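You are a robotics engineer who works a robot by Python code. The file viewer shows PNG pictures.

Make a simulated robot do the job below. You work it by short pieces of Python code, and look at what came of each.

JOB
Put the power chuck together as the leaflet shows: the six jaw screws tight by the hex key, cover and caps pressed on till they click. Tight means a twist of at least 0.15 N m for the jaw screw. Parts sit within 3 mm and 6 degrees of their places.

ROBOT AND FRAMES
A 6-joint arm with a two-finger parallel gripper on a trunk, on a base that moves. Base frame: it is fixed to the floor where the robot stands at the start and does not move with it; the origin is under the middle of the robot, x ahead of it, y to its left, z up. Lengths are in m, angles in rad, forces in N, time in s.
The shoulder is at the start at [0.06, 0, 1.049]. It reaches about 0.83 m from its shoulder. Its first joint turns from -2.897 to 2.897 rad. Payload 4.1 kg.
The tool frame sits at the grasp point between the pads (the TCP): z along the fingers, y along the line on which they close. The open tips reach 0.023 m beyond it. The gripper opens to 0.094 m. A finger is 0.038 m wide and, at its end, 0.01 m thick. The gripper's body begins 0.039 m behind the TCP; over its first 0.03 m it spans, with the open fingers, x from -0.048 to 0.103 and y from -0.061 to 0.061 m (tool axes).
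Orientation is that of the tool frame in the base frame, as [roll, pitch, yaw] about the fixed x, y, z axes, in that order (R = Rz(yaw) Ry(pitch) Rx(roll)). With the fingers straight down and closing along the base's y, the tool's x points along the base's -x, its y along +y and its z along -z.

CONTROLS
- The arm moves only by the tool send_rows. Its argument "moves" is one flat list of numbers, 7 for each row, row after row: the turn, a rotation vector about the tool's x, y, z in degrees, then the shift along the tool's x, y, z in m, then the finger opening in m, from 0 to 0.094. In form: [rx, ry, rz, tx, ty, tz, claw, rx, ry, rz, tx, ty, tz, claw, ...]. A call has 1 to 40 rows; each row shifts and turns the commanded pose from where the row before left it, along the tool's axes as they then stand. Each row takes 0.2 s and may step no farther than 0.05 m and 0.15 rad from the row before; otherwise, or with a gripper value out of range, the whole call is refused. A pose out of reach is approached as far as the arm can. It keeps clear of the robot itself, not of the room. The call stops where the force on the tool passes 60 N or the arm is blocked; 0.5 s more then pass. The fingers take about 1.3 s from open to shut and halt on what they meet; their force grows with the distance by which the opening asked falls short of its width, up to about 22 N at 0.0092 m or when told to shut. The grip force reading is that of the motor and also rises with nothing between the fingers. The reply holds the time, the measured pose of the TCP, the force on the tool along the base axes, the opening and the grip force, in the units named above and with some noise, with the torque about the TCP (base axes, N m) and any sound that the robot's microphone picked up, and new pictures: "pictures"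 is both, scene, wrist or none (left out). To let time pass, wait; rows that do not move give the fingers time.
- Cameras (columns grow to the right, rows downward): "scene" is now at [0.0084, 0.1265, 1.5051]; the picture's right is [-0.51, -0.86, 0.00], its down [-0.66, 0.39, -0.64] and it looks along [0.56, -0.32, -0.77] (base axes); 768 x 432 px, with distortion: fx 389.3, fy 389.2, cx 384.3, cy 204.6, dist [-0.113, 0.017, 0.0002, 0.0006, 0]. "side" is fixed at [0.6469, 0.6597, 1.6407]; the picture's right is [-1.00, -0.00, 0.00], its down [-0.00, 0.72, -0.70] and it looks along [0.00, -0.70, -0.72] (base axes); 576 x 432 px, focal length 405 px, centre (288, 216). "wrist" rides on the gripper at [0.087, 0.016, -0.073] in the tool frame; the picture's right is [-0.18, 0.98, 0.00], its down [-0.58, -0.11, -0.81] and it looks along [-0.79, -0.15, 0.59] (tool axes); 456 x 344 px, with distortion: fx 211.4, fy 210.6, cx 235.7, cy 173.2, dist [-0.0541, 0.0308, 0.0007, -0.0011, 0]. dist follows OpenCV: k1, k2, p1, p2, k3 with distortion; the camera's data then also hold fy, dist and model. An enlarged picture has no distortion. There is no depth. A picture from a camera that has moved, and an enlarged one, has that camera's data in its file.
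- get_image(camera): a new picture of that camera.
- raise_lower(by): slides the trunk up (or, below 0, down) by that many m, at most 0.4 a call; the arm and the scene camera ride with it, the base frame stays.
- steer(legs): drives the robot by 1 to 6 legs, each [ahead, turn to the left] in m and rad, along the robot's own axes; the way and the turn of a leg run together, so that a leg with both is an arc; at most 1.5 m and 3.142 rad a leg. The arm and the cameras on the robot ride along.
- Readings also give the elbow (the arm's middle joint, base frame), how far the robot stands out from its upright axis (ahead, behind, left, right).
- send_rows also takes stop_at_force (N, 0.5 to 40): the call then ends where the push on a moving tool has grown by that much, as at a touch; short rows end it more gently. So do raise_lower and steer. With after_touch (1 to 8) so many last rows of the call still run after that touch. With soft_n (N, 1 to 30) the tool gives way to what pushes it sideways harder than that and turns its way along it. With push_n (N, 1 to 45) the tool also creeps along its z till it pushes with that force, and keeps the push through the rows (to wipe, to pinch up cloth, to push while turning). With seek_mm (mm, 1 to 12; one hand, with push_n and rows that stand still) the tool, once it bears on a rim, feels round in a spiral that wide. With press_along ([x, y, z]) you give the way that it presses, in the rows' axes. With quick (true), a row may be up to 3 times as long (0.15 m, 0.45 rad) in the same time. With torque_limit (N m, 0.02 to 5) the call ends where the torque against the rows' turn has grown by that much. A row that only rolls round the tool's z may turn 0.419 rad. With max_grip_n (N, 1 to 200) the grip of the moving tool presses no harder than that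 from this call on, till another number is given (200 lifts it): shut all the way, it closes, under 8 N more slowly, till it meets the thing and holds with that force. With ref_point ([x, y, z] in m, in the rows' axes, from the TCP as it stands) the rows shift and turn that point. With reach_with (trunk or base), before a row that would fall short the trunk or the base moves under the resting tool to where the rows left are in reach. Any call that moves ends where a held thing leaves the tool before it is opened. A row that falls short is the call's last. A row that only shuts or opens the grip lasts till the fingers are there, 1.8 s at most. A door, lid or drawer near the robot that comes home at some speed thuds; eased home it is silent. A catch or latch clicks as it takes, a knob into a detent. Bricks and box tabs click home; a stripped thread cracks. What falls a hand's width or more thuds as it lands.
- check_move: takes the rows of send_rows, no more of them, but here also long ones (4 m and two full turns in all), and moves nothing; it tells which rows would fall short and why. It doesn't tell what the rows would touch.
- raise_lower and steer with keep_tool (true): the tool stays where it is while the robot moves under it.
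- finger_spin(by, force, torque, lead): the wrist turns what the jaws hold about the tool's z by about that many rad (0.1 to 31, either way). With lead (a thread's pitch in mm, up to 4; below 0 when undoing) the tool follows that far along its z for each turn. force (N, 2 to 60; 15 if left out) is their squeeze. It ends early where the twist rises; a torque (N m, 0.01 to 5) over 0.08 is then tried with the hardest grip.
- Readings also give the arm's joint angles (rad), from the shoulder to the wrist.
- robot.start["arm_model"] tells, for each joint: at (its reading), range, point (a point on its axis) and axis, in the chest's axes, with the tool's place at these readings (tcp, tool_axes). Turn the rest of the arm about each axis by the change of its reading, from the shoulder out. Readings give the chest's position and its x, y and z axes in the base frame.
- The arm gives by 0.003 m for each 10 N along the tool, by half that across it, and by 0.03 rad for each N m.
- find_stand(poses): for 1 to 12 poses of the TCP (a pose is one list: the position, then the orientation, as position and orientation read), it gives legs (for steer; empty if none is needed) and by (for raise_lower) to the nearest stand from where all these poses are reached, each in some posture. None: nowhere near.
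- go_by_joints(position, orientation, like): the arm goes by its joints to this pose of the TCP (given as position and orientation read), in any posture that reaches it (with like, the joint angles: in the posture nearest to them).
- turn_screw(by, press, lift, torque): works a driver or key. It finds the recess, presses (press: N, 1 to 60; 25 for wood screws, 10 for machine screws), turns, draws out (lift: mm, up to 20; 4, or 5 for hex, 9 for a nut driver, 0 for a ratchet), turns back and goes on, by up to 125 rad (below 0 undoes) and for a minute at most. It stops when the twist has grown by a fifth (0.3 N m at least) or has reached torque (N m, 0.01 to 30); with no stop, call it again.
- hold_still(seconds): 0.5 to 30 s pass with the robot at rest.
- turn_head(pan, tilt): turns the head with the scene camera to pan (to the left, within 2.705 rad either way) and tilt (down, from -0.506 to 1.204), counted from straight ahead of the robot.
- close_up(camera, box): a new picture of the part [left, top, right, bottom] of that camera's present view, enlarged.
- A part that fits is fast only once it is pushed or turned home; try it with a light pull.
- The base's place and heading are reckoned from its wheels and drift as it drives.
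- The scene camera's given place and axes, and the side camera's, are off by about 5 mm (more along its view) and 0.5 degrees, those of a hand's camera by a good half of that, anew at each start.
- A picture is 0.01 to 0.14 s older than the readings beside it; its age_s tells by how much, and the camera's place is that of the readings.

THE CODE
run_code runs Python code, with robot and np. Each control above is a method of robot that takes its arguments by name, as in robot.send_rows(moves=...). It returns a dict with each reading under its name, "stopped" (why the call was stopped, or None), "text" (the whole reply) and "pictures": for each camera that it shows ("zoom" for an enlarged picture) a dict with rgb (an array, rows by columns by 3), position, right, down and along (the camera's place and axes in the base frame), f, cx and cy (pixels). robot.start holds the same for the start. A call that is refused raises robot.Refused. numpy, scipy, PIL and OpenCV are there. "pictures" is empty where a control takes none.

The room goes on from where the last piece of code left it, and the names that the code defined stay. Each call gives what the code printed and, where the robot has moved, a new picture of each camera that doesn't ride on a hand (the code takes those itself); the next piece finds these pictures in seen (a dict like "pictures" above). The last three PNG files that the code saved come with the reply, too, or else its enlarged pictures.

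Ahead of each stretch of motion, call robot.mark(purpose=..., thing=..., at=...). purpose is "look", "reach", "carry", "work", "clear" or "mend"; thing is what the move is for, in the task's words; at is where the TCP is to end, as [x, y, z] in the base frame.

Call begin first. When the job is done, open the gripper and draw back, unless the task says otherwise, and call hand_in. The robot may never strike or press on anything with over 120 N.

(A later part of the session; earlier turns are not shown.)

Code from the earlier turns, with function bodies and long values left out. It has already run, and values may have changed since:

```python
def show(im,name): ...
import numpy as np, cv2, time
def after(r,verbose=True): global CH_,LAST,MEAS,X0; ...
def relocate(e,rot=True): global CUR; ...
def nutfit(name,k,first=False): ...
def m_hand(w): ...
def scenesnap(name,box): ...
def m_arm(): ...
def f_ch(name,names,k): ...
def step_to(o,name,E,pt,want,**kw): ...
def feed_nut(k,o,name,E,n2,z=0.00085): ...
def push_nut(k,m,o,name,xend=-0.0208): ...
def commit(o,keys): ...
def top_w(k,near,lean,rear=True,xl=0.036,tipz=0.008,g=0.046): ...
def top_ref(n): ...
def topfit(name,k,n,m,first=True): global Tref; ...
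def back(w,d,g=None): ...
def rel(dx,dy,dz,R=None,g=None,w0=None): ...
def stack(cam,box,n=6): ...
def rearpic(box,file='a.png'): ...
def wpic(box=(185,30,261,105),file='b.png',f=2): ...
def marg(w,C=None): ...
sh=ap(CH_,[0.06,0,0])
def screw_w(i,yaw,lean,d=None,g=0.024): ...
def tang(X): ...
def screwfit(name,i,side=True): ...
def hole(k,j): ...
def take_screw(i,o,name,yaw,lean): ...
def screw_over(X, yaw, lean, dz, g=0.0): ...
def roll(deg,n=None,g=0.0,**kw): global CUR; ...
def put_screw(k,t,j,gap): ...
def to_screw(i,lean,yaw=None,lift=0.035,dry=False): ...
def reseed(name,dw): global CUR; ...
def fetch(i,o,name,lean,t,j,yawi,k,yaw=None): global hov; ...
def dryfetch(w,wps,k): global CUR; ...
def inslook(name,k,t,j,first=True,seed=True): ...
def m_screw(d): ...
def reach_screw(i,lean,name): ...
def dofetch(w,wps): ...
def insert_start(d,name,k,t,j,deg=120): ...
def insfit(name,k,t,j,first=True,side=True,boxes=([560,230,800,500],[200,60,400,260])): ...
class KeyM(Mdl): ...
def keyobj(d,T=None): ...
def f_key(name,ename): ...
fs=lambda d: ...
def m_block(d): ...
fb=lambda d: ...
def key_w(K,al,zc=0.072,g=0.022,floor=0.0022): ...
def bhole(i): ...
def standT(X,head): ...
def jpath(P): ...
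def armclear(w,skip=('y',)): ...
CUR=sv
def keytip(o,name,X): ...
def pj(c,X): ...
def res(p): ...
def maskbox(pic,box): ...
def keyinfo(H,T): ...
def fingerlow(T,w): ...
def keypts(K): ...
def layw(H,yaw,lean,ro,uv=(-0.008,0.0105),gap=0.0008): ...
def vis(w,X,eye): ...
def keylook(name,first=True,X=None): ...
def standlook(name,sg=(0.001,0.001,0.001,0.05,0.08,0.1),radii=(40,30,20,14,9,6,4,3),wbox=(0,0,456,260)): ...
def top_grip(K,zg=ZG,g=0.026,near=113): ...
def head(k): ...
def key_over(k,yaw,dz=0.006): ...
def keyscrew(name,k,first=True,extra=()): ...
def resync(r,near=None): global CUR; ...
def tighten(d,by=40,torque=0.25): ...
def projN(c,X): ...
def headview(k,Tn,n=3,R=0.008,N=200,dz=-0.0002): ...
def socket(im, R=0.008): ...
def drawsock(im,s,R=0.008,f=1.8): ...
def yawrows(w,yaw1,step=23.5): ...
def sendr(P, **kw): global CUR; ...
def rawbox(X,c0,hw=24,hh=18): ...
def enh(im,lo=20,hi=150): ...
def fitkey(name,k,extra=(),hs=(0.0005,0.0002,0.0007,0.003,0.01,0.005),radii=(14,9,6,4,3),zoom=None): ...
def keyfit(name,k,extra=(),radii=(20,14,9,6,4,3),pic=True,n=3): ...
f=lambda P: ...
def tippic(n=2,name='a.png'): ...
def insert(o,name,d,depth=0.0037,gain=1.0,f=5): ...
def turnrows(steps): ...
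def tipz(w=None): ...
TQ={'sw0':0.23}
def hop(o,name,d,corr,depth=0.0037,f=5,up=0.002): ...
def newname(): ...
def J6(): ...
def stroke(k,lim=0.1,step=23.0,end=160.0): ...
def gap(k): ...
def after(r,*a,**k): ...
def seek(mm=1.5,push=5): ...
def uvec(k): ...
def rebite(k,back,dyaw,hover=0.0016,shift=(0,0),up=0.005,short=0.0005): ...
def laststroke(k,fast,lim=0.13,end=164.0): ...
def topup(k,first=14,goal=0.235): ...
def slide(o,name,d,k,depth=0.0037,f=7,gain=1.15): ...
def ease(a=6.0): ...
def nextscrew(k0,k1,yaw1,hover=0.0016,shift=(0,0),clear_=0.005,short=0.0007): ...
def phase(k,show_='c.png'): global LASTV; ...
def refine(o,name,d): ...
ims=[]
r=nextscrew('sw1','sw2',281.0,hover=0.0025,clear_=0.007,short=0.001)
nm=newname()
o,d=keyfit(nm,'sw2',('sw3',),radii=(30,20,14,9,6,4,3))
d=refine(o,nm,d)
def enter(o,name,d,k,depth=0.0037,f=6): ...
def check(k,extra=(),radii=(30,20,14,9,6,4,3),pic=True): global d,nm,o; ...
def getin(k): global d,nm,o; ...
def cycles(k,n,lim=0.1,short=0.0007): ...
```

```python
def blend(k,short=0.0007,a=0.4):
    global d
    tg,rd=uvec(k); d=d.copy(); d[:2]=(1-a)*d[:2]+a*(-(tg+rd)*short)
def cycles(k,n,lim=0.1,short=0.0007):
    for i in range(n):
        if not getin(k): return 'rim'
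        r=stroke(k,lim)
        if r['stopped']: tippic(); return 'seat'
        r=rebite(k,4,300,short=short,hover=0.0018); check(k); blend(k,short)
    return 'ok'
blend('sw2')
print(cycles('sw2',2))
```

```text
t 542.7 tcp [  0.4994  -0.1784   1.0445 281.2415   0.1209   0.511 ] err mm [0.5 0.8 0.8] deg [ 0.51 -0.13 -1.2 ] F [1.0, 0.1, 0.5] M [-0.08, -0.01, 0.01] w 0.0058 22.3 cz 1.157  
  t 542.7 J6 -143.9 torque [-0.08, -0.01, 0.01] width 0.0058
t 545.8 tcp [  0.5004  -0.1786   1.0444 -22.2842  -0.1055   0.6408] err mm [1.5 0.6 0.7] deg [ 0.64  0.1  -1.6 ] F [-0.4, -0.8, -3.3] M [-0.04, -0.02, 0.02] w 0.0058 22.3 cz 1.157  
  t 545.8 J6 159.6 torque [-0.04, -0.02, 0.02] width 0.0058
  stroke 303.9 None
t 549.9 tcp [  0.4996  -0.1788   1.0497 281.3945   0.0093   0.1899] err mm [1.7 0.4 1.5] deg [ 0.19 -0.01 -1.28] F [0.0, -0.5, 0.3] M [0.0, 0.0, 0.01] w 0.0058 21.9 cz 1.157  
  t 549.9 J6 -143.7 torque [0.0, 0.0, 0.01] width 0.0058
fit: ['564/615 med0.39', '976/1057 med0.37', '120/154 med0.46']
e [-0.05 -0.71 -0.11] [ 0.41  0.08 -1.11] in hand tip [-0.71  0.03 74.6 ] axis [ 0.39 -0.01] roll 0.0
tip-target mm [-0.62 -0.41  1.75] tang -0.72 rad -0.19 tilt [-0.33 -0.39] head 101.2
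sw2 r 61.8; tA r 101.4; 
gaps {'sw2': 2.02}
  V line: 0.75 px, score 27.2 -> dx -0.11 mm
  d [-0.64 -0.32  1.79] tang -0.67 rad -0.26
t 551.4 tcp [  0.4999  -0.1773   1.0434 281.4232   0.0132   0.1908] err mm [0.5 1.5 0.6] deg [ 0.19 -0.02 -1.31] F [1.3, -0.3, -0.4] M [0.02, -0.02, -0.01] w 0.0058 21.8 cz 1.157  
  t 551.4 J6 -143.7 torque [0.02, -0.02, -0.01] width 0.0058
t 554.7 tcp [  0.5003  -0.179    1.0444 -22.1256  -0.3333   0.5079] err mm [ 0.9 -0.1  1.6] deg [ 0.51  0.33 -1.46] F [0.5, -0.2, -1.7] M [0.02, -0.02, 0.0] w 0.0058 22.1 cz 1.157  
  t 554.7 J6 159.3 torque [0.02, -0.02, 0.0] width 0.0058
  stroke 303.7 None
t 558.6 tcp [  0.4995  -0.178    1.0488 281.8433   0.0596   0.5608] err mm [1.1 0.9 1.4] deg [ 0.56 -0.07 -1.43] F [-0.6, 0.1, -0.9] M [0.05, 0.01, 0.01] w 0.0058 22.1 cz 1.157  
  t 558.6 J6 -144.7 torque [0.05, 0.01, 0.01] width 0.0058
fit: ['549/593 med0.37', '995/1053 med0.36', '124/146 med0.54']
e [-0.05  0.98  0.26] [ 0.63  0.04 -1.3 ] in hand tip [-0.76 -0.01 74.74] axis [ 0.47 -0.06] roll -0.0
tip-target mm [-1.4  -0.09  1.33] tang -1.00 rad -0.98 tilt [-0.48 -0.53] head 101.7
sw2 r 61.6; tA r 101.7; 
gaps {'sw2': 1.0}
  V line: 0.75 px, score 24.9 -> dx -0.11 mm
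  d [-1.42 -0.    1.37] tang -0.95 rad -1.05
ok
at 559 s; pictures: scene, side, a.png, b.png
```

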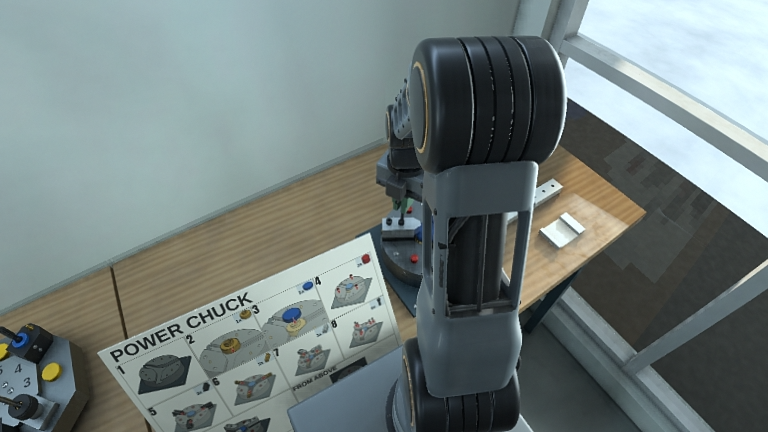

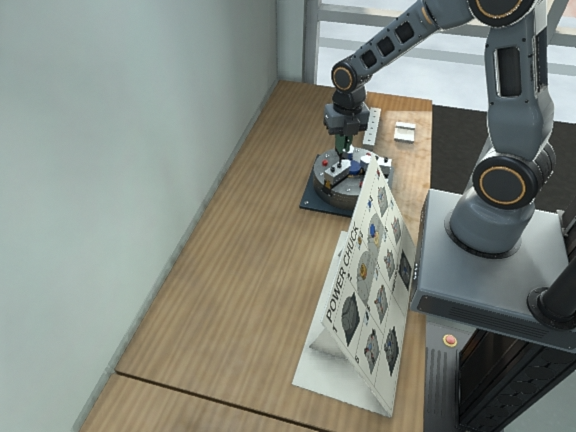

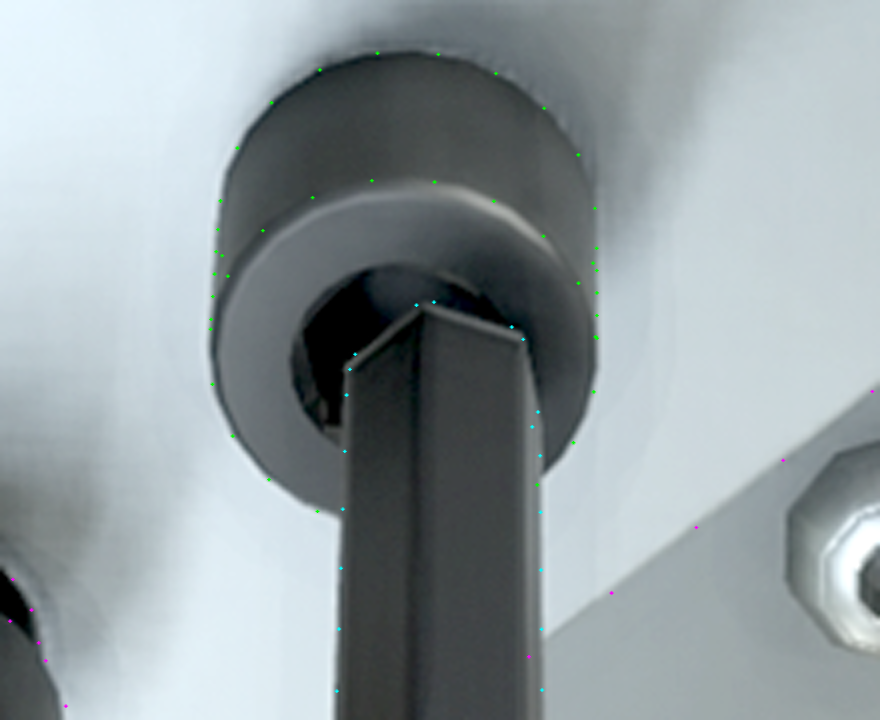

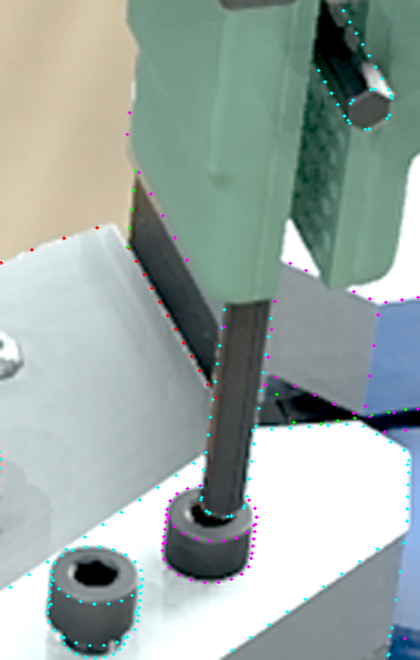

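```python
res=cycles('sw2',1); print(res)
if res=='ok':
    if getin('sw2'):
        r=laststroke('sw2',69)
        if r['stopped']: print(topup('sw2',first=20,goal=0.28))
    _=tippic()
```

```text
t 560.2 tcp [  0.4992  -0.1797   1.043  281.7426  -0.0118   0.5517] err mm [ 0.6 -0.7  1.1] deg [ 0.55  0.01 -1.33] F [0.3, 0.0, 0.9] M [0.0, 0.02, -0.03] w 0.0058 21.5 cz 1.157  
  t 560.2 J6 -144.5 torque [0.0, 0.02, -0.03] width 0.0058
t 563.5 tcp [  0.5001  -0.1787   1.0446 -22.51    -0.4232   0.5208] err mm [1.4 0.3 2.6] deg [ 0.53  0.42 -1.58] F [0.6, 0.4, -2.8] M [-0.03, -0.03, 0.01] w 0.0058 22.3 cz 1.157  
  t 563.5 J6 159.7 torque [-0.03, -0.03, 0.01] width 0.0058
  stroke 304.5 None
t 567.3 tcp [  0.4977  -0.1781   1.0479 281.6373   0.1443   0.3096] err mm [-0.   0.9  1.2] deg [ 0.31 -0.15 -1.72] F [-0.4, -0.1, -0.6] M [0.02, -0.03, 0.0] w 0.0058 22.3 cz 1.157  
  t 567.3 J6 -144.1 torque [0.02, -0.03, 0.0] width 0.0058
fit: ['542/590 med0.38', '997/1049 med0.35', '127/143 med0.39']
e [-0.09  0.32  0.1 ] [ 0.39 -0.04 -1.39] in hand tip [-0.69  0.   74.65] axis [ 0.36 -0.04] roll -0.0
tip-target mm [-1.8  -0.17  1.73] tang -1.33 rad -1.22 tilt [-0.26 -0.45] head 101.3
sw2 r 61.7; tA r 101.6; 
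gaps {'sw2': 0.31}
  V line: 0.75 px, score 28.4 -> dx -0.11 mm
  d [-1.82 -0.09  1.76] tang -1.29 rad -1.29
ok
t 568.9 tcp [  0.5     -0.1786   1.0437 281.3811   0.0238   0.3496] err mm [1.2 0.3 2.6] deg [ 0.35 -0.03 -1.46] F [0.6, -0.2, 0.1] M [0.01, 0.05, -0.01] w 0.0058 22.0 cz 1.157  
  t 568.9 J6 -143.7 torque [0.01, 0.05, -0.01] width 0.0058
t 571.3 tcp [  0.5008  -0.1781   1.0427 171.4123   0.2944  -0.065 ] err mm [2.1 1.2 1.8] deg [-0.07 -0.29 -1.27] F [0.4, 0.4, -0.3] M [-0.02, -0.01, 0.02] w 0.0058 21.8 cz 1.157 STOP: stopped in row 8
  t 571.3 J6 -33.9 torque [-0.02, -0.01, 0.02] width 0.0058
  stroke 109.8 stopped in row 8: the torque grew by the amount asked; the commanded pose is now the measured one
t 572.7 tcp [  0.5013  -0.1775   1.0433 151.5296  -0.0258  -0.0573] err mm [2.5 1.8 2.4] deg [-0.06  0.03 -1.39] F [0.6, 0.8, -0.3] M [-0.06, 0.07, 0.18] w 0.0058 21.7 cz 1.157  
  t 572.7 J6 -13.4 torque [-0.06, 0.07, 0.18] width 0.0058
   +20.0 deg: 0.18
t 573.8 tcp [  0.5013  -0.1775   1.0428 135.8872   0.265    0.1637] err mm [2.6 1.7 2. ] deg [ 0.16 -0.27 -1.75] F [0.3, -1.5, 0.2] M [-0.12, -0.01, 0.28] w 0.0058 22.4 cz 1.1571  
  t 573.8 J6 2.5 torque [-0.12, -0.01, 0.28] width 0.0058
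   +16.0 deg: 0.28
True
at 574 s; pictures: scene, side, b.png, a.png
```

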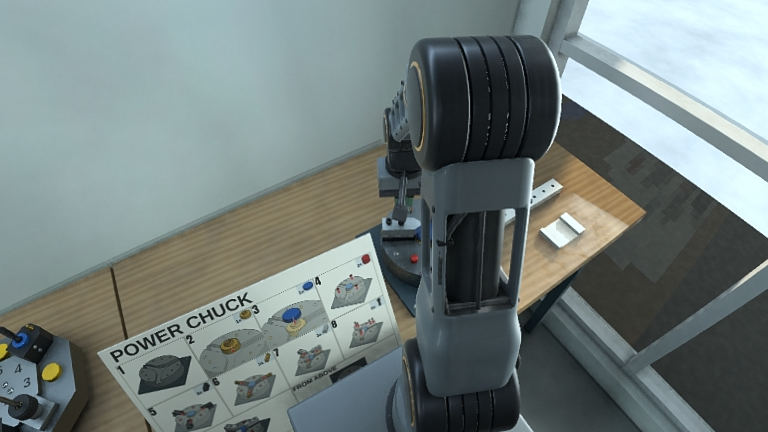

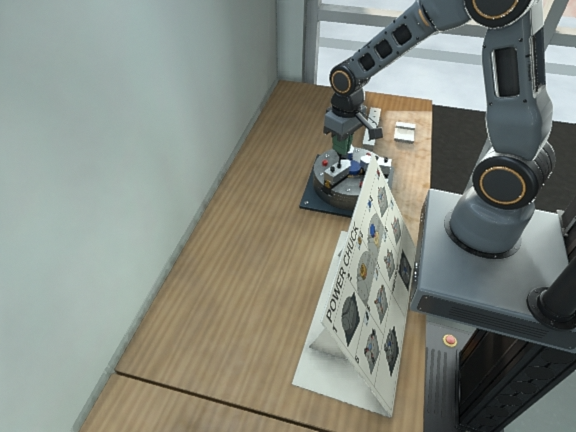

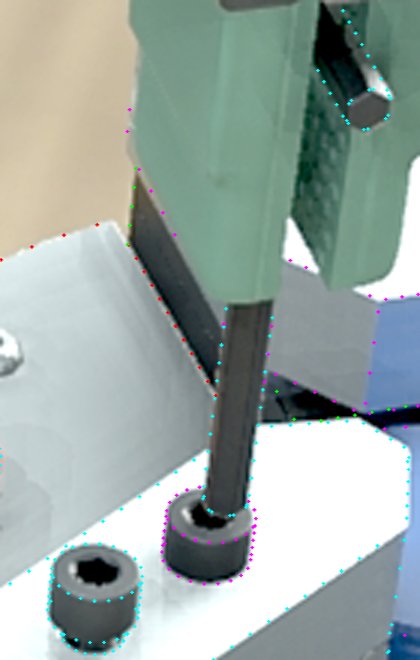

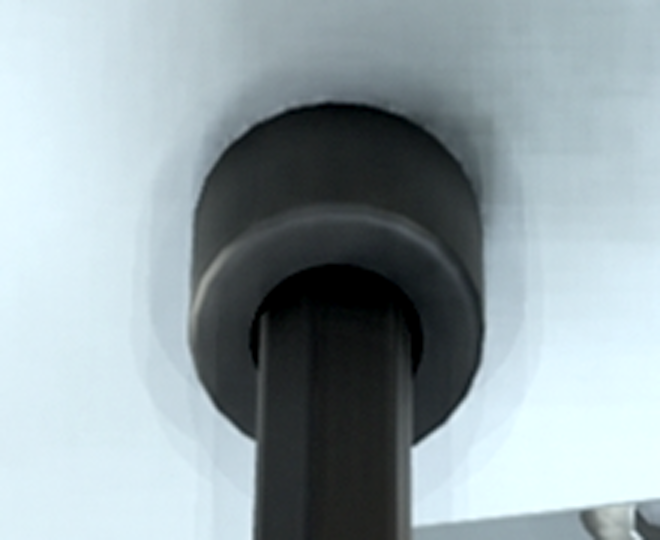

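```python
CUR[3]+=1.3
nm=newname(); o,d=keyfit(nm,'sw2',('sw3',),radii=(30,20,14,9,6,4,3),pic=False)
try:
    s,im=phase('sw3'); show(im,'c.png')
except Exception as ex: print(ex)
PH={'sw2':CUR[3]+6.5}
relocate(o['e'+nm],rot=False)
ease(6)
r=nextscrew('sw2','sw3',254.0,hover=0.002,short=0.0007); check('sw3',('sw2',))
```

```text
fit: ['892/949 med0.35', '908/1017 med0.39', '114/128 med0.38']
e [ 1.16  1.6  -0.33] [ 0.12 -0.17 -0.32] in hand tip [-1.07  0.1  74.64] axis [ 0.38 -0.08] roll -0.0
tip-target mm [ 0.01 -0.06 -3.51] tang -0.03 rad 0.05 tilt [-0.36  0.4 ] head -44.3
sw2 r 61.8; tA r 101.7; sw3 r 87.8; 
gaps {'sw2': 0.24, 'sw3': 5.18}
sw3 [ 0.3077 10.5    -0.0005  0.0005]
t 574.4 tcp [  0.5007  -0.1785   1.0421 140.8803   0.1127  -0.1733] err mm [ 1.6 -1.2  0.9] deg [-0.17 -0.11  0.56] F [1.4, -0.9, 0.5] M [-0.09, -0.06, 0.03] w 0.0058 22.6 cz 1.157  
  t 574.4 J6 -3.3 torque [-0.09, -0.06, 0.03] width 0.0058
   eased 6 0.03
t 576.9 tcp [  0.5177  -0.1601   1.0525 253.9331  -0.1383  -0.1092] err mm [ 0.4 -0.2  0.8] deg [-0.11  0.14  0.07] F [0.7, 0.0, 0.3] M [0.0, -0.04, 0.01] w 0.0058 21.6 cz 1.157  
  t 576.9 J6 -111.8 torque [0.0, -0.04, 0.01] width 0.0058
fit: ['270/287 med0.32', '1025/1096 med0.39', '99/109 med0.34']
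e [ 0.94 -0.06 -0.14] [-0.1  -0.03 -0.05] in hand tip [-1.34 -0.09 74.6 ] axis [ 0.44 -0.06] roll 0.0
tip-target mm [-1.74  1.04  2.16] tang -0.25 rad -2.02 tilt [ 0.03 -0.5 ] head 74.1
sw3 r 87.9; tA r 101.9; sw2 r 61.9; 
gaps {'sw3': 5.21, 'sw2': 0.24}
  V line: -1.75 px, score 30.8 -> dx 0.26 mm
  d [-1.8   0.84  2.07] tang -0.45 rad -1.94
at 577 s; pictures: scene, side, c.png, a.png, b.png
```

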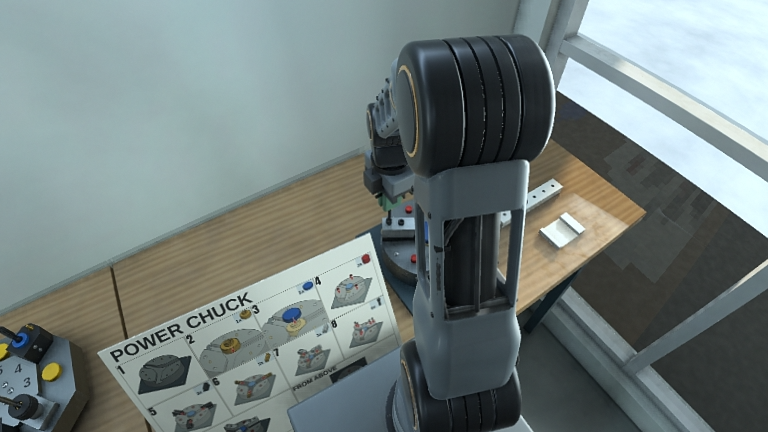

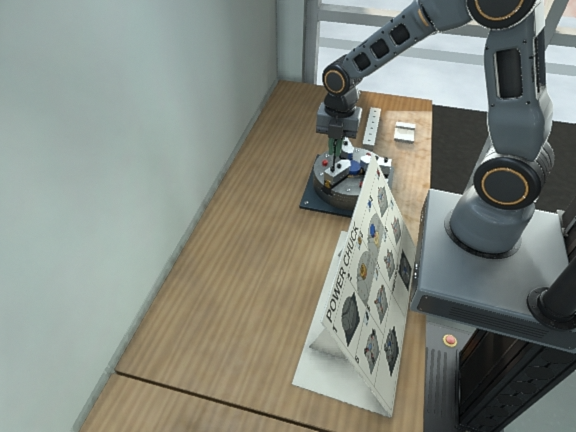

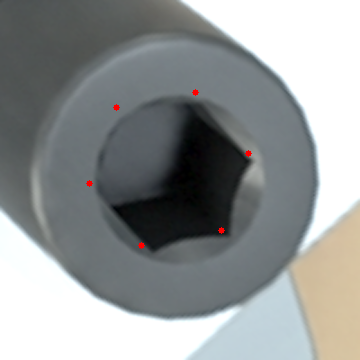

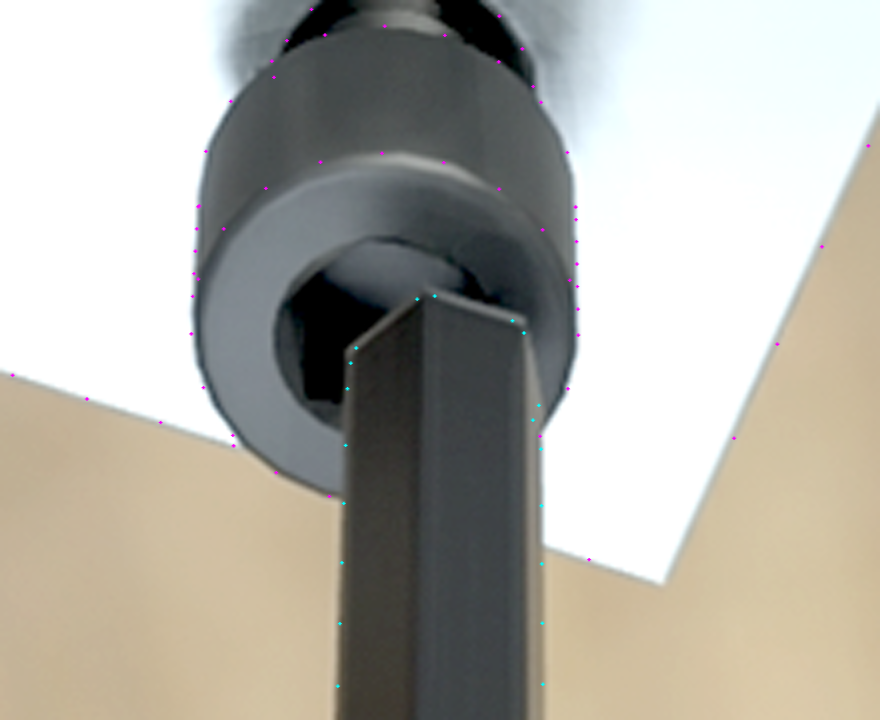

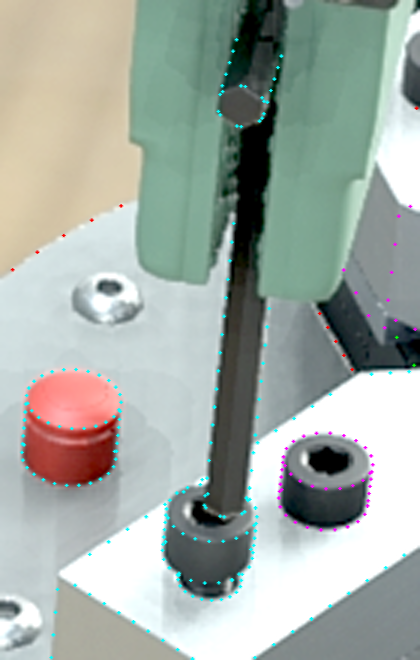

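```python
d[:2]*=0.9
robot.mark(purpose='work',thing='jaw screw',at=list(CUR[:3]-d-[0,0,0.004]))
print(cycles('sw3',2))
```

```text
t 578.8 tcp [  0.5189  -0.1621   1.0503 253.7627  -0.083   -0.1417] err mm [1.9 2.5 1. ] deg [-0.14  0.08  0.18] F [-0.3, 0.0, 1.1] M [-0.02, 0.0, 0.0] w 0.0058 21.8 cz 1.157 STOP: stopped in row 6: t
  t 578.8 J6 -111.7 torque [-0.02, 0.0, 0.0] width 0.0058
fit: ['269/290 med0.33', '1031/1109 med0.39', '106/116 med0.32']
e [-2.35 -1.34 -0.43] [-0.02 -0.01  0.09] in hand tip [-1.55 -0.09 74.74] axis [ 0.52 -0.08] roll 0.0
tip-target mm [ 0.23 -0.73 -0.02] tang -0.43 rad 0.63 tilt [-0.05 -0.53] head 73.9
sw3 r 87.9; tA r 101.9; 
gaps {'sw3': 5.17}
  V line: -2.75 px, score 10.9 -> dx 0.41 mm
  d [ 0.14 -1.05 -0.15] tang -0.74 rad 0.75
  slide
t 580.5 tcp [  0.5207  -0.1601   1.047  253.782   -0.0702  -0.0702] err mm [1.9 1.6 0.8] deg [-0.07  0.07  0.16] F [-0.4, 0.7, 0.2] M [-0.02, -0.01, 0.0] w 0.0058 22.2 cz 1.157  
  t 580.5 J6 -111.6 torque [-0.02, -0.01, 0.0] width 0.0058
t 583.4 tcp [  0.5214  -0.1605   1.0458 -17.5686  -0.0277   0.2215] err mm [ 2.6  1.1 -0.4] deg [ 0.22  0.03 -0.1 ] F [0.4, -0.8, -3.9] M [0.0, 0.0, 0.02] w 0.0058 21.5 cz 1.157  
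  t 583.4 J6 159.3 torque [0.0, 0.0, 0.02] width 0.0058
  stroke 271.6 None
t 587.3 tcp [  0.52    -0.1601   1.0509 286.2809   0.2277   0.2655] err mm [2.2 1.7 0.3] deg [ 0.27 -0.23  0.05] F [1.4, -0.4, -0.3] M [0.02, -0.01, 0.02] w 0.0058 22.1 cz 1.157  
  t 587.3 J6 -144.8 torque [0.02, -0.01, 0.02] width 0.0058
fit: ['459/504 med0.35', '1009/1083 med0.38', '117/123 med0.29']
e [-0.34 -1.27  0.76] [ 0.35 -0.14  0.13] in hand tip [-1.29 -0.01 74.97] axis [0.9  0.02] roll 0.1
tip-target mm [-0.23  0.93  0.86] tang 0.59 rad -0.75 tilt [-0.07 -1.1 ] head 106.3
sw3 r 87.9; tA r 101.8; 
gaps {'sw3': 4.19}
  V line: 0.25 px, score 13.5 -> dx -0.04 mm
  d [-0.24  0.95  0.87] tang 0.60 rad -0.78
t 588.8 tcp [  0.5184  -0.1606   1.046  286.5921  -0.0496   0.1612] err mm [-1.   1.1  0.7] deg [ 0.16  0.05 -0.26] F [0.7, -1.0, -0.6] M [-0.03, -0.05, 0.01] w 0.0058 22.1 cz 1.157  
  t 588.8 J6 -144.7 torque [-0.03, -0.05, 0.01] width 0.0058
t 592.1 tcp [  0.5192  -0.1612   1.0456 -18.0074   0.0723   0.1147] err mm [-0.3  0.4  0.4] deg [ 0.11 -0.07 -0.33] F [0.4, 1.0, -2.2] M [0.03, -0.04, 0.02] w 0.0058 21.9 cz 1.157  
  t 592.1 J6 159.8 torque [0.03, -0.04, 0.02] width 0.0058
  stroke 304.7 None
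t 596.1 tcp [  0.5187  -0.1606   1.0517 285.9059   0.0251   0.1215] err mm [0.2 1.2 1.9] deg [ 0.12 -0.03 -0.25] F [0.7, -0.2, -0.4] M [0.0, 0.02, 0.0] w 0.0058 23.0 cz 1.157  
  t 596.1 J6 -143.9 torque [0.0, 0.02, 0.0] width 0.0058
fit: ['467/506 med0.34', '1006/1074 med0.37', '117/126 med0.30']
e [-0.71  0.06  0.21] [ 0.11  0.09 -0.08] in hand tip [-1.21 -0.06 75.04] axis [0.8  0.05] roll 0.1
tip-target mm [-1.08  0.56  1.55] tang -0.23 rad -1.20 tilt [ 0.04 -0.73] head 105.9
sw3 r 87.9; tA r 101.7; 
gaps {'sw3': 3.13}
  V line: 0.75 px, score 24.3 -> dx -0.11 mm
  d [-1.11  0.64  1.59] tang -0.17 rad -1.27
ok
at 596 s; pictures: scene, side, a.png, b.png
```

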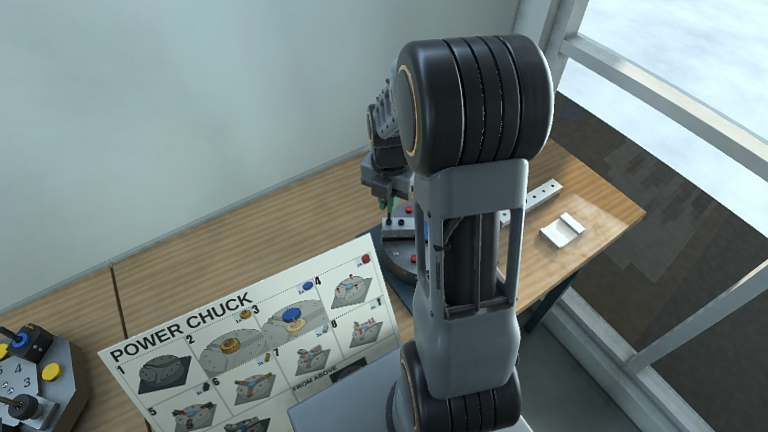

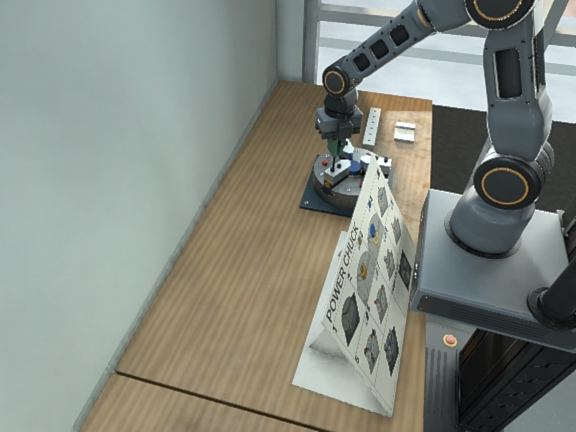

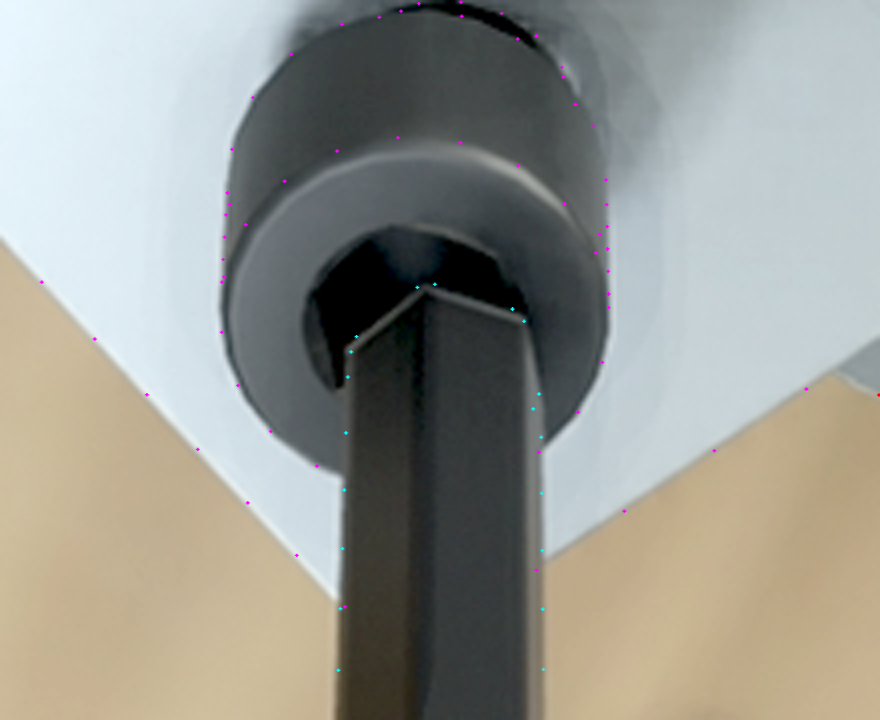

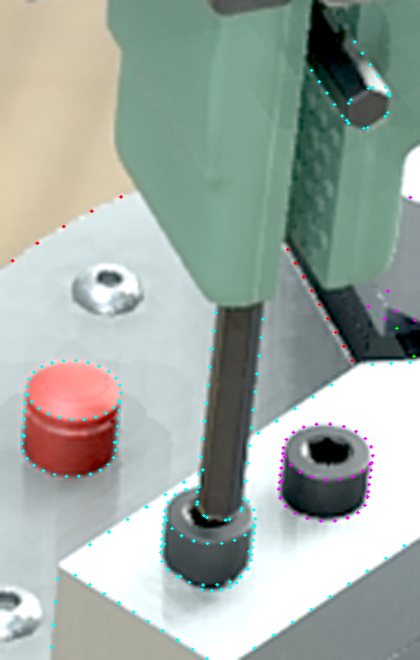

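```python
print(cycles('sw3',2))
```

```text
t 597.4 tcp [  0.5195  -0.1613   1.047  285.8468   0.0039   0.192 ] err mm [0.2 0.2 2.7] deg [ 0.19 -0.   -0.19] F [0.6, -0.4, -0.3] M [-0.02, 0.05, -0.01] w 0.0058 22.6 cz 1.157  
  t 597.4 J6 -143.9 torque [-0.02, 0.05, -0.01] width 0.0058
t 600.6 tcp [  0.5199  -0.1607   1.0454 -17.712   -0.2325   0.3373] err mm [0.6 0.8 1.2] deg [ 0.34  0.23 -0.56] F [1.9, 1.6, -3.4] M [0.08, -0.09, -0.02] w 0.0058 22.3 cz 1.157  
  t 600.6 J6 159.1 torque [0.08, -0.09, -0.02] width 0.0058
  stroke 303.9 None
t 604.6 tcp [  0.519   -0.1618   1.0511 286.0826  -0.1308  -0.0159] err mm [ 0.7 -0.3  2.3] deg [-0.02  0.13 -0.35] F [-0.1, 0.2, 0.8] M [-0.01, -0.01, 0.02] w 0.0058 22.2 cz 1.157  
  t 604.6 J6 -144.2 torque [-0.01, -0.01, 0.02] width 0.0058
fit: ['473/521 med0.35', '1011/1071 med0.37', '125/134 med0.33']
e [ 1.12  0.45 -0.74] [ 0.02  0.23 -0.26] in hand tip [-0.94 -0.07 75.06] axis [0.76 0.08] roll 0.1
tip-target mm [-1.12 -1.48  2.37] tang -1.85 rad 0.03 tilt [ 0.05 -0.54] head 106.1
sw3 r 87.9; tA r 101.7; 
gaps {'sw3': 2.26}
  V line: 0.75 px, score 35.9 -> dx -0.11 mm
  d [-1.14 -1.39  2.41] tang -1.80 rad -0.04
t 606.1 tcp [  0.5206  -0.1605   1.0437 285.9789  -0.1411  -0.0483] err mm [1.4 1.3 0.3] deg [-0.05  0.14 -0.25] F [-0.6, 0.5, -0.3] M [-0.03, -0.03, -0.01] w 0.0058 22.0 cz 1.157  
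  t 606.1 J6 -143.8 torque [-0.03, -0.03, -0.01] width 0.0058
t 609.4 tcp [  0.52    -0.1601   1.0438 -17.739   -0.2269   0.3589] err mm [0.8 1.8 0.4] deg [ 0.36  0.23 -0.34] F [0.5, -0.3, -0.2] M [-0.03, -0.01, 0.01] w 0.0058 21.3 cz 1.157  
  t 609.4 J6 159.1 torque [-0.03, -0.01, 0.01] width 0.0058
  stroke 303.8 None
t 613.3 tcp [  0.519   -0.1599   1.049  286.4434   0.0608  -0.1156] err mm [0.7 2.1 1.1] deg [-0.12 -0.06 -0.52] F [0.1, 0.5, -0.9] M [-0.01, 0.03, 0.0] w 0.0058 22.1 cz 1.157  
  t 613.3 J6 -144.5 torque [-0.01, 0.03, 0.0] width 0.0058
fit: ['465/506 med0.45', '999/1058 med0.37', '120/133 med0.40']
e [-0.4  -0.46  0.21] [-0.   -0.12 -0.28] in hand tip [-0.96 -0.04 75.11] axis [0.58 0.09] roll 0.2
tip-target mm [-0.58 -0.14  1.68] tang -0.47 rad -0.37 tilt [ 0.11 -0.69] head 106.4
sw3 r 87.9; tA r 101.8; 
gaps {'sw3': 1.22}
  V line: 0.75 px, score 34.4 -> dx -0.11 mm
  d [-0.61 -0.05  1.72] tang -0.42 rad -0.45
ok
at 613 s; pictures: scene, side, a.png, b.png
```

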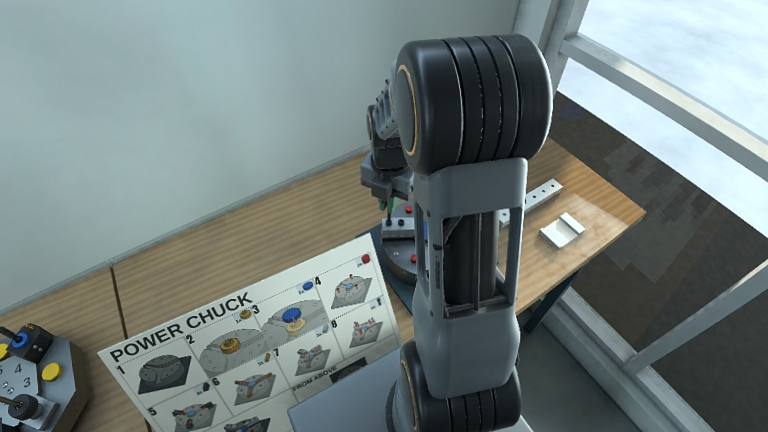

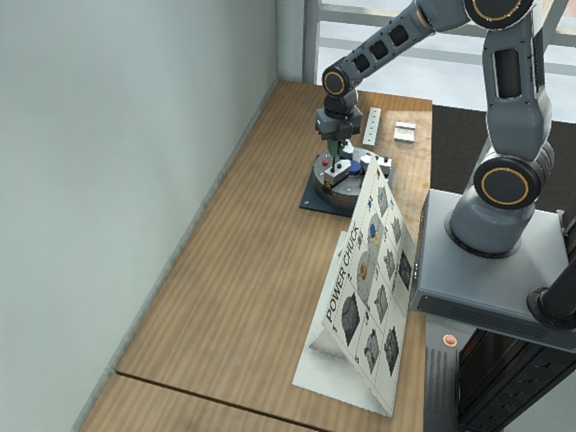

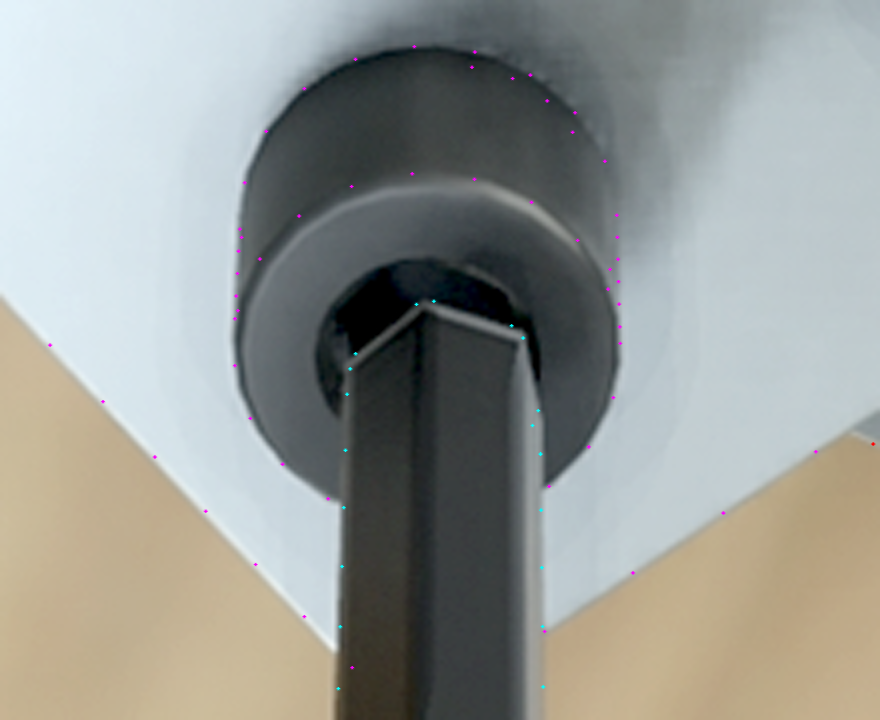

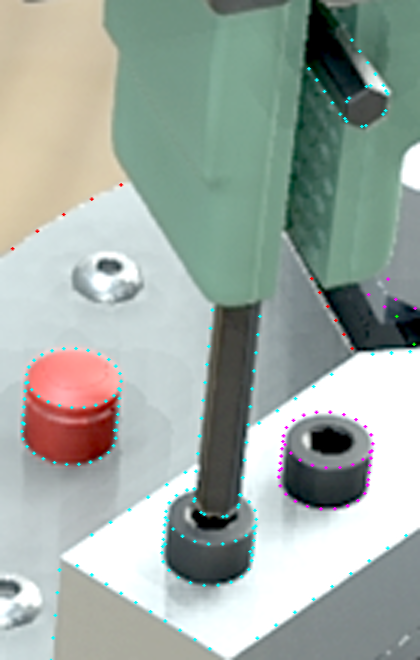

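```python
def finish(k,fast,goal=0.29,first=18):
    if not getin(k): return 'rim'
    r=laststroke(k,fast,end=162)
    if r['stopped'] and J6()<140:
        if topup(k,first=first,goal=goal): return 'tight'
    T=LAST['torque'][2]; print('rebite at',T)
    if T>0.06: ease(5); b=0
    else: b=2 if r['stopped'] else 4
    rebite(k,b,120,short=0.0007,hover=0.0018); check(k); blend(k,a=0.25)
    if not getin(k): return 'rim'
    if r['stopped']: return 'tight' if topup(k,first=first+3,goal=goal) else 'short'
    r=laststroke(k,0,end=162)
    if not r['stopped']: return 'short'
    return 'tight' if topup(k,first=first,goal=goal) else 'short'
def topup(k,first=14,goal=0.28):
    a=first
    for i in range(5):
        a=min(a,166.3-J6())
        if a<1.5: return False
        n=int(np.ceil(a/5)); r=sendr(turnrows([a/n]*n+[0])); T=r['torque'][2]; TQ[k]=T; print('   +%.1f deg: %.2f'%(a,T))
        if T>=goal-0.04: return True
        a=np.clip((goal-T)/0.009,4,16)
    return False
print(finish('sw3',230,first=18))
_=tippic()
```

```text
t 614.5 tcp [  0.5202  -0.1598   1.0435 286.2835   0.1475   0.1324] err mm [0.8 1.6 1.2] deg [ 0.13 -0.15 -0.36] F [-0.2, -0.4, 0.2] M [0.01, 0.03, 0.01] w 0.0058 21.7 cz 1.157  
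  t 614.5 J6 -144.2 torque [0.01, 0.03, 0.01] width 0.0058
t 618.4 tcp [ 0.5189 -0.1606  1.0439 -4.1487 -0.1833  0.2106] err mm [-0.5  0.8  2.9] deg [0.21 0.18 0.04] F [0.2, 0.0, -0.2] M [0.01, -0.01, -0.03] w 0.0058 22.0 cz 1.157 STOP: stopped in row 17: the
  t 618.4 J6 145.8 torque [0.01, -0.01, -0.03] width 0.0058
  stroke 290.0 stopped in row 17: the torque grew by the amount asked; the commanded pose is now the measured one
rebite at -0.03
t 620.7 tcp [  0.519   -0.1604   1.0482 117.5839  -0.2765  -0.4395] err mm [0.6 1.2 1.3] deg [-0.44  0.28  0.31] F [0.8, -0.2, -0.6] M [0.0, 0.01, 0.04] w 0.0058 21.9 cz 1.157  
  t 620.7 J6 23.4 torque [0.0, 0.01, 0.04] width 0.0058
fit: ['1176/1304 med0.39', '958/1031 med0.38', '153/184 med0.44']
e [ 1.51 -0.72 -0.63] [-0.51  0.3   0.42] in hand tip [-0.86 -0.02 75.18] axis [0.59 0.05] roll 0.2
tip-target mm [-1.27 -0.03  2.18] tang -0.80 rad -0.98 tilt [-0.54  0.05] head -62.3
sw3 r 87.9; tA r 101.8; 
gaps {'sw3': 0.28}
  V line: 1.00 px, score 39.1 -> dx -0.15 mm
  d [-1.21 -0.14  2.23] tang -0.86 rad -0.87
t 622.0 tcp [  0.52    -0.1603   1.0414 117.8874  -0.3527  -0.4437] err mm [ 1.8  0.1 -0.1] deg [-0.44  0.35  0.  ] F [-0.6, -0.6, -0.1] M [-0.01, 0.02, 0.0] w 0.0058 21.8 cz 1.157  
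  t 622.0 J6 23.2 torque [-0.01, 0.02, 0.0] width 0.0058
t 623.4 tcp [ 0.52   -0.1602  1.0431 96.7775 -0.1955 -0.3458] err mm [1.7 0.2 1.6] deg [-0.35  0.2   0.11] F [0.2, -0.5, 0.0] M [-0.15, 0.11, 0.32] w 0.0058 21.8 cz 1.157  
  t 623.4 J6 44.5 torque [-0.15, 0.11, 0.32] width 0.0058
   +21.0 deg: 0.32
tight
at 623 s; pictures: scene, side, b.png, a.png
```

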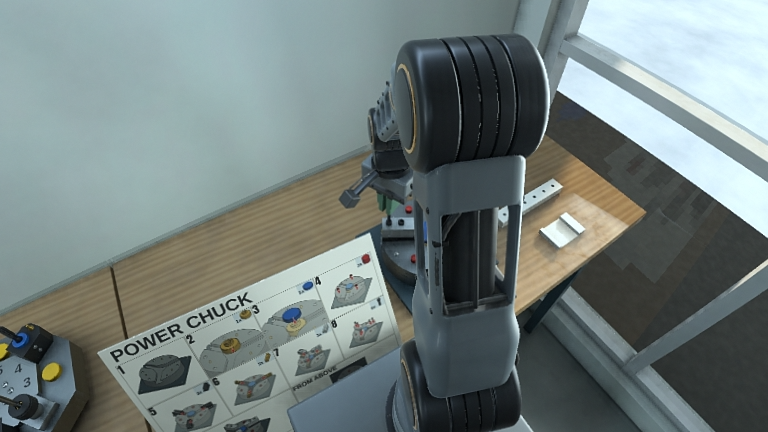

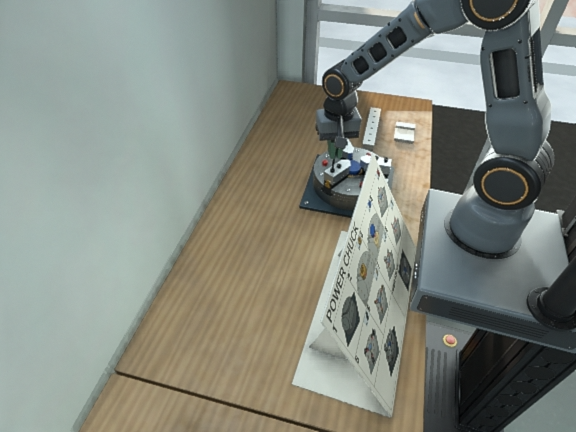

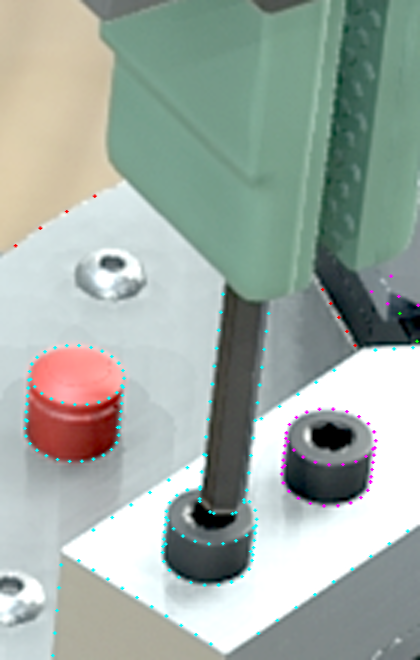

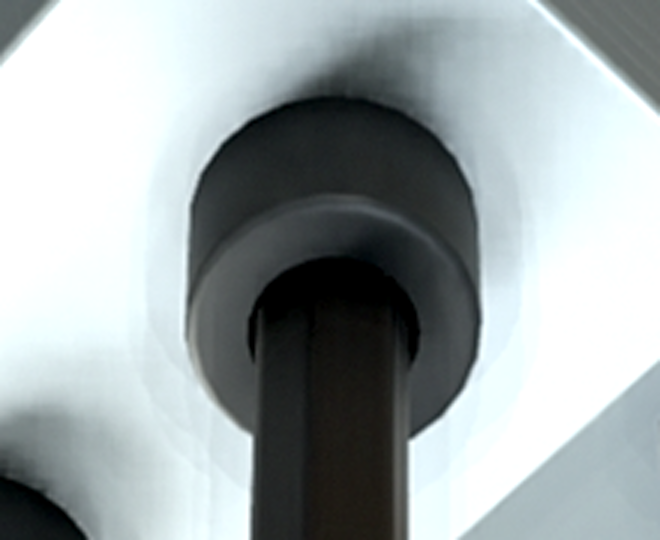

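```python
nm=newname(); o,d=keyfit(nm,'sw3',('sw2',),radii=(30,20,14,9,6,4,3),pic=False)
s,im=phase('sw2'); print(PH); ims=[im]
for k in ('sw4','sw5'):
    try: s,im=phase(k); ims.append(im)
    except Exception as ex: print(k,ex)
show(np.hstack(ims),'c.png')
PH['sw3']=CUR[3]+6.5
relocate(o['e'+nm],rot=False)
ease(6)
r=nextscrew('sw3','sw2',141.0,hover=0.002,short=0.0007); check('sw2',('sw3',))
```

```text
fit: ['939/1056 med0.34', '969/1041 med0.36', '128/159 med0.47']
e [ 0.44  0.54 -0.18] [-0.35  0.2   0.  ] in hand tip [-0.86 -0.01 75.09] axis [0.62 0.02] roll 0.2
tip-target mm [-0.01  0.16 -3.41] tang 0.12 rad -0.11 tilt [-0.37  0.38] head -82.9
sw3 r 87.9; tA r 101.8; sw2 r 61.9; 
gaps {'sw3': 0.2, 'sw2': 0.26}
sw2 [ 0.35   21.      0.0001  0.0005]
{'sw2': np.float64(141.9381951971692)}
sw4 [ 0.3436 40.5     0.0001  0.0006]
sw5 [ 0.3372 13.5     0.0006  0.0007]
t 624.1 tcp [  0.5194  -0.1605   1.043  102.7464  -0.3384  -0.6983] err mm [ 0.6 -0.6  1.3] deg [-0.7   0.34  0.14] F [-0.2, 0.6, -0.6] M [-0.02, 0.01, 0.0] w 0.0058 22.6 cz 1.157  
  t 624.1 J6 38.1 torque [-0.02, 0.01, 0.0] width 0.0058
   eased 6 0.0
t 626.0 tcp [  0.4992  -0.1785   1.0478 140.8861  -0.1264  -0.4423] err mm [ 0.7 -1.   0.6] deg [-0.44  0.13  0.11] F [-0.5, 0.8, -0.9] M [0.01, -0.03, -0.02] w 0.0058 21.7 cz 1.157  
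  t 626.0 J6 -3.8 torque [0.01, -0.03, -0.02] width 0.0058
fit: ['854/893 med0.29', '917/1028 med0.38', '123/134 med0.33']
e [-0.39 -0.78  0.55] [-0.44  0.09  0.19] in hand tip [-1.05 -0.03 75.27] axis [ 0.44 -0.02] roll 0.2
tip-target mm [-0.64 -0.27  1.35] tang -0.63 rad -0.30 tilt [-0.56 -0.14] head -39.0
sw2 r 61.9; tA r 101.8; sw3 r 87.9; 
gaps {'sw2': 0.19, 'sw3': 0.18}
  V line: 1.00 px, score 35.0 -> dx -0.15 mm
  d [-0.55 -0.35  1.4 ] tang -0.63 rad -0.18
at 626 s; pictures: scene, side, c.png, a.png, b.png
```

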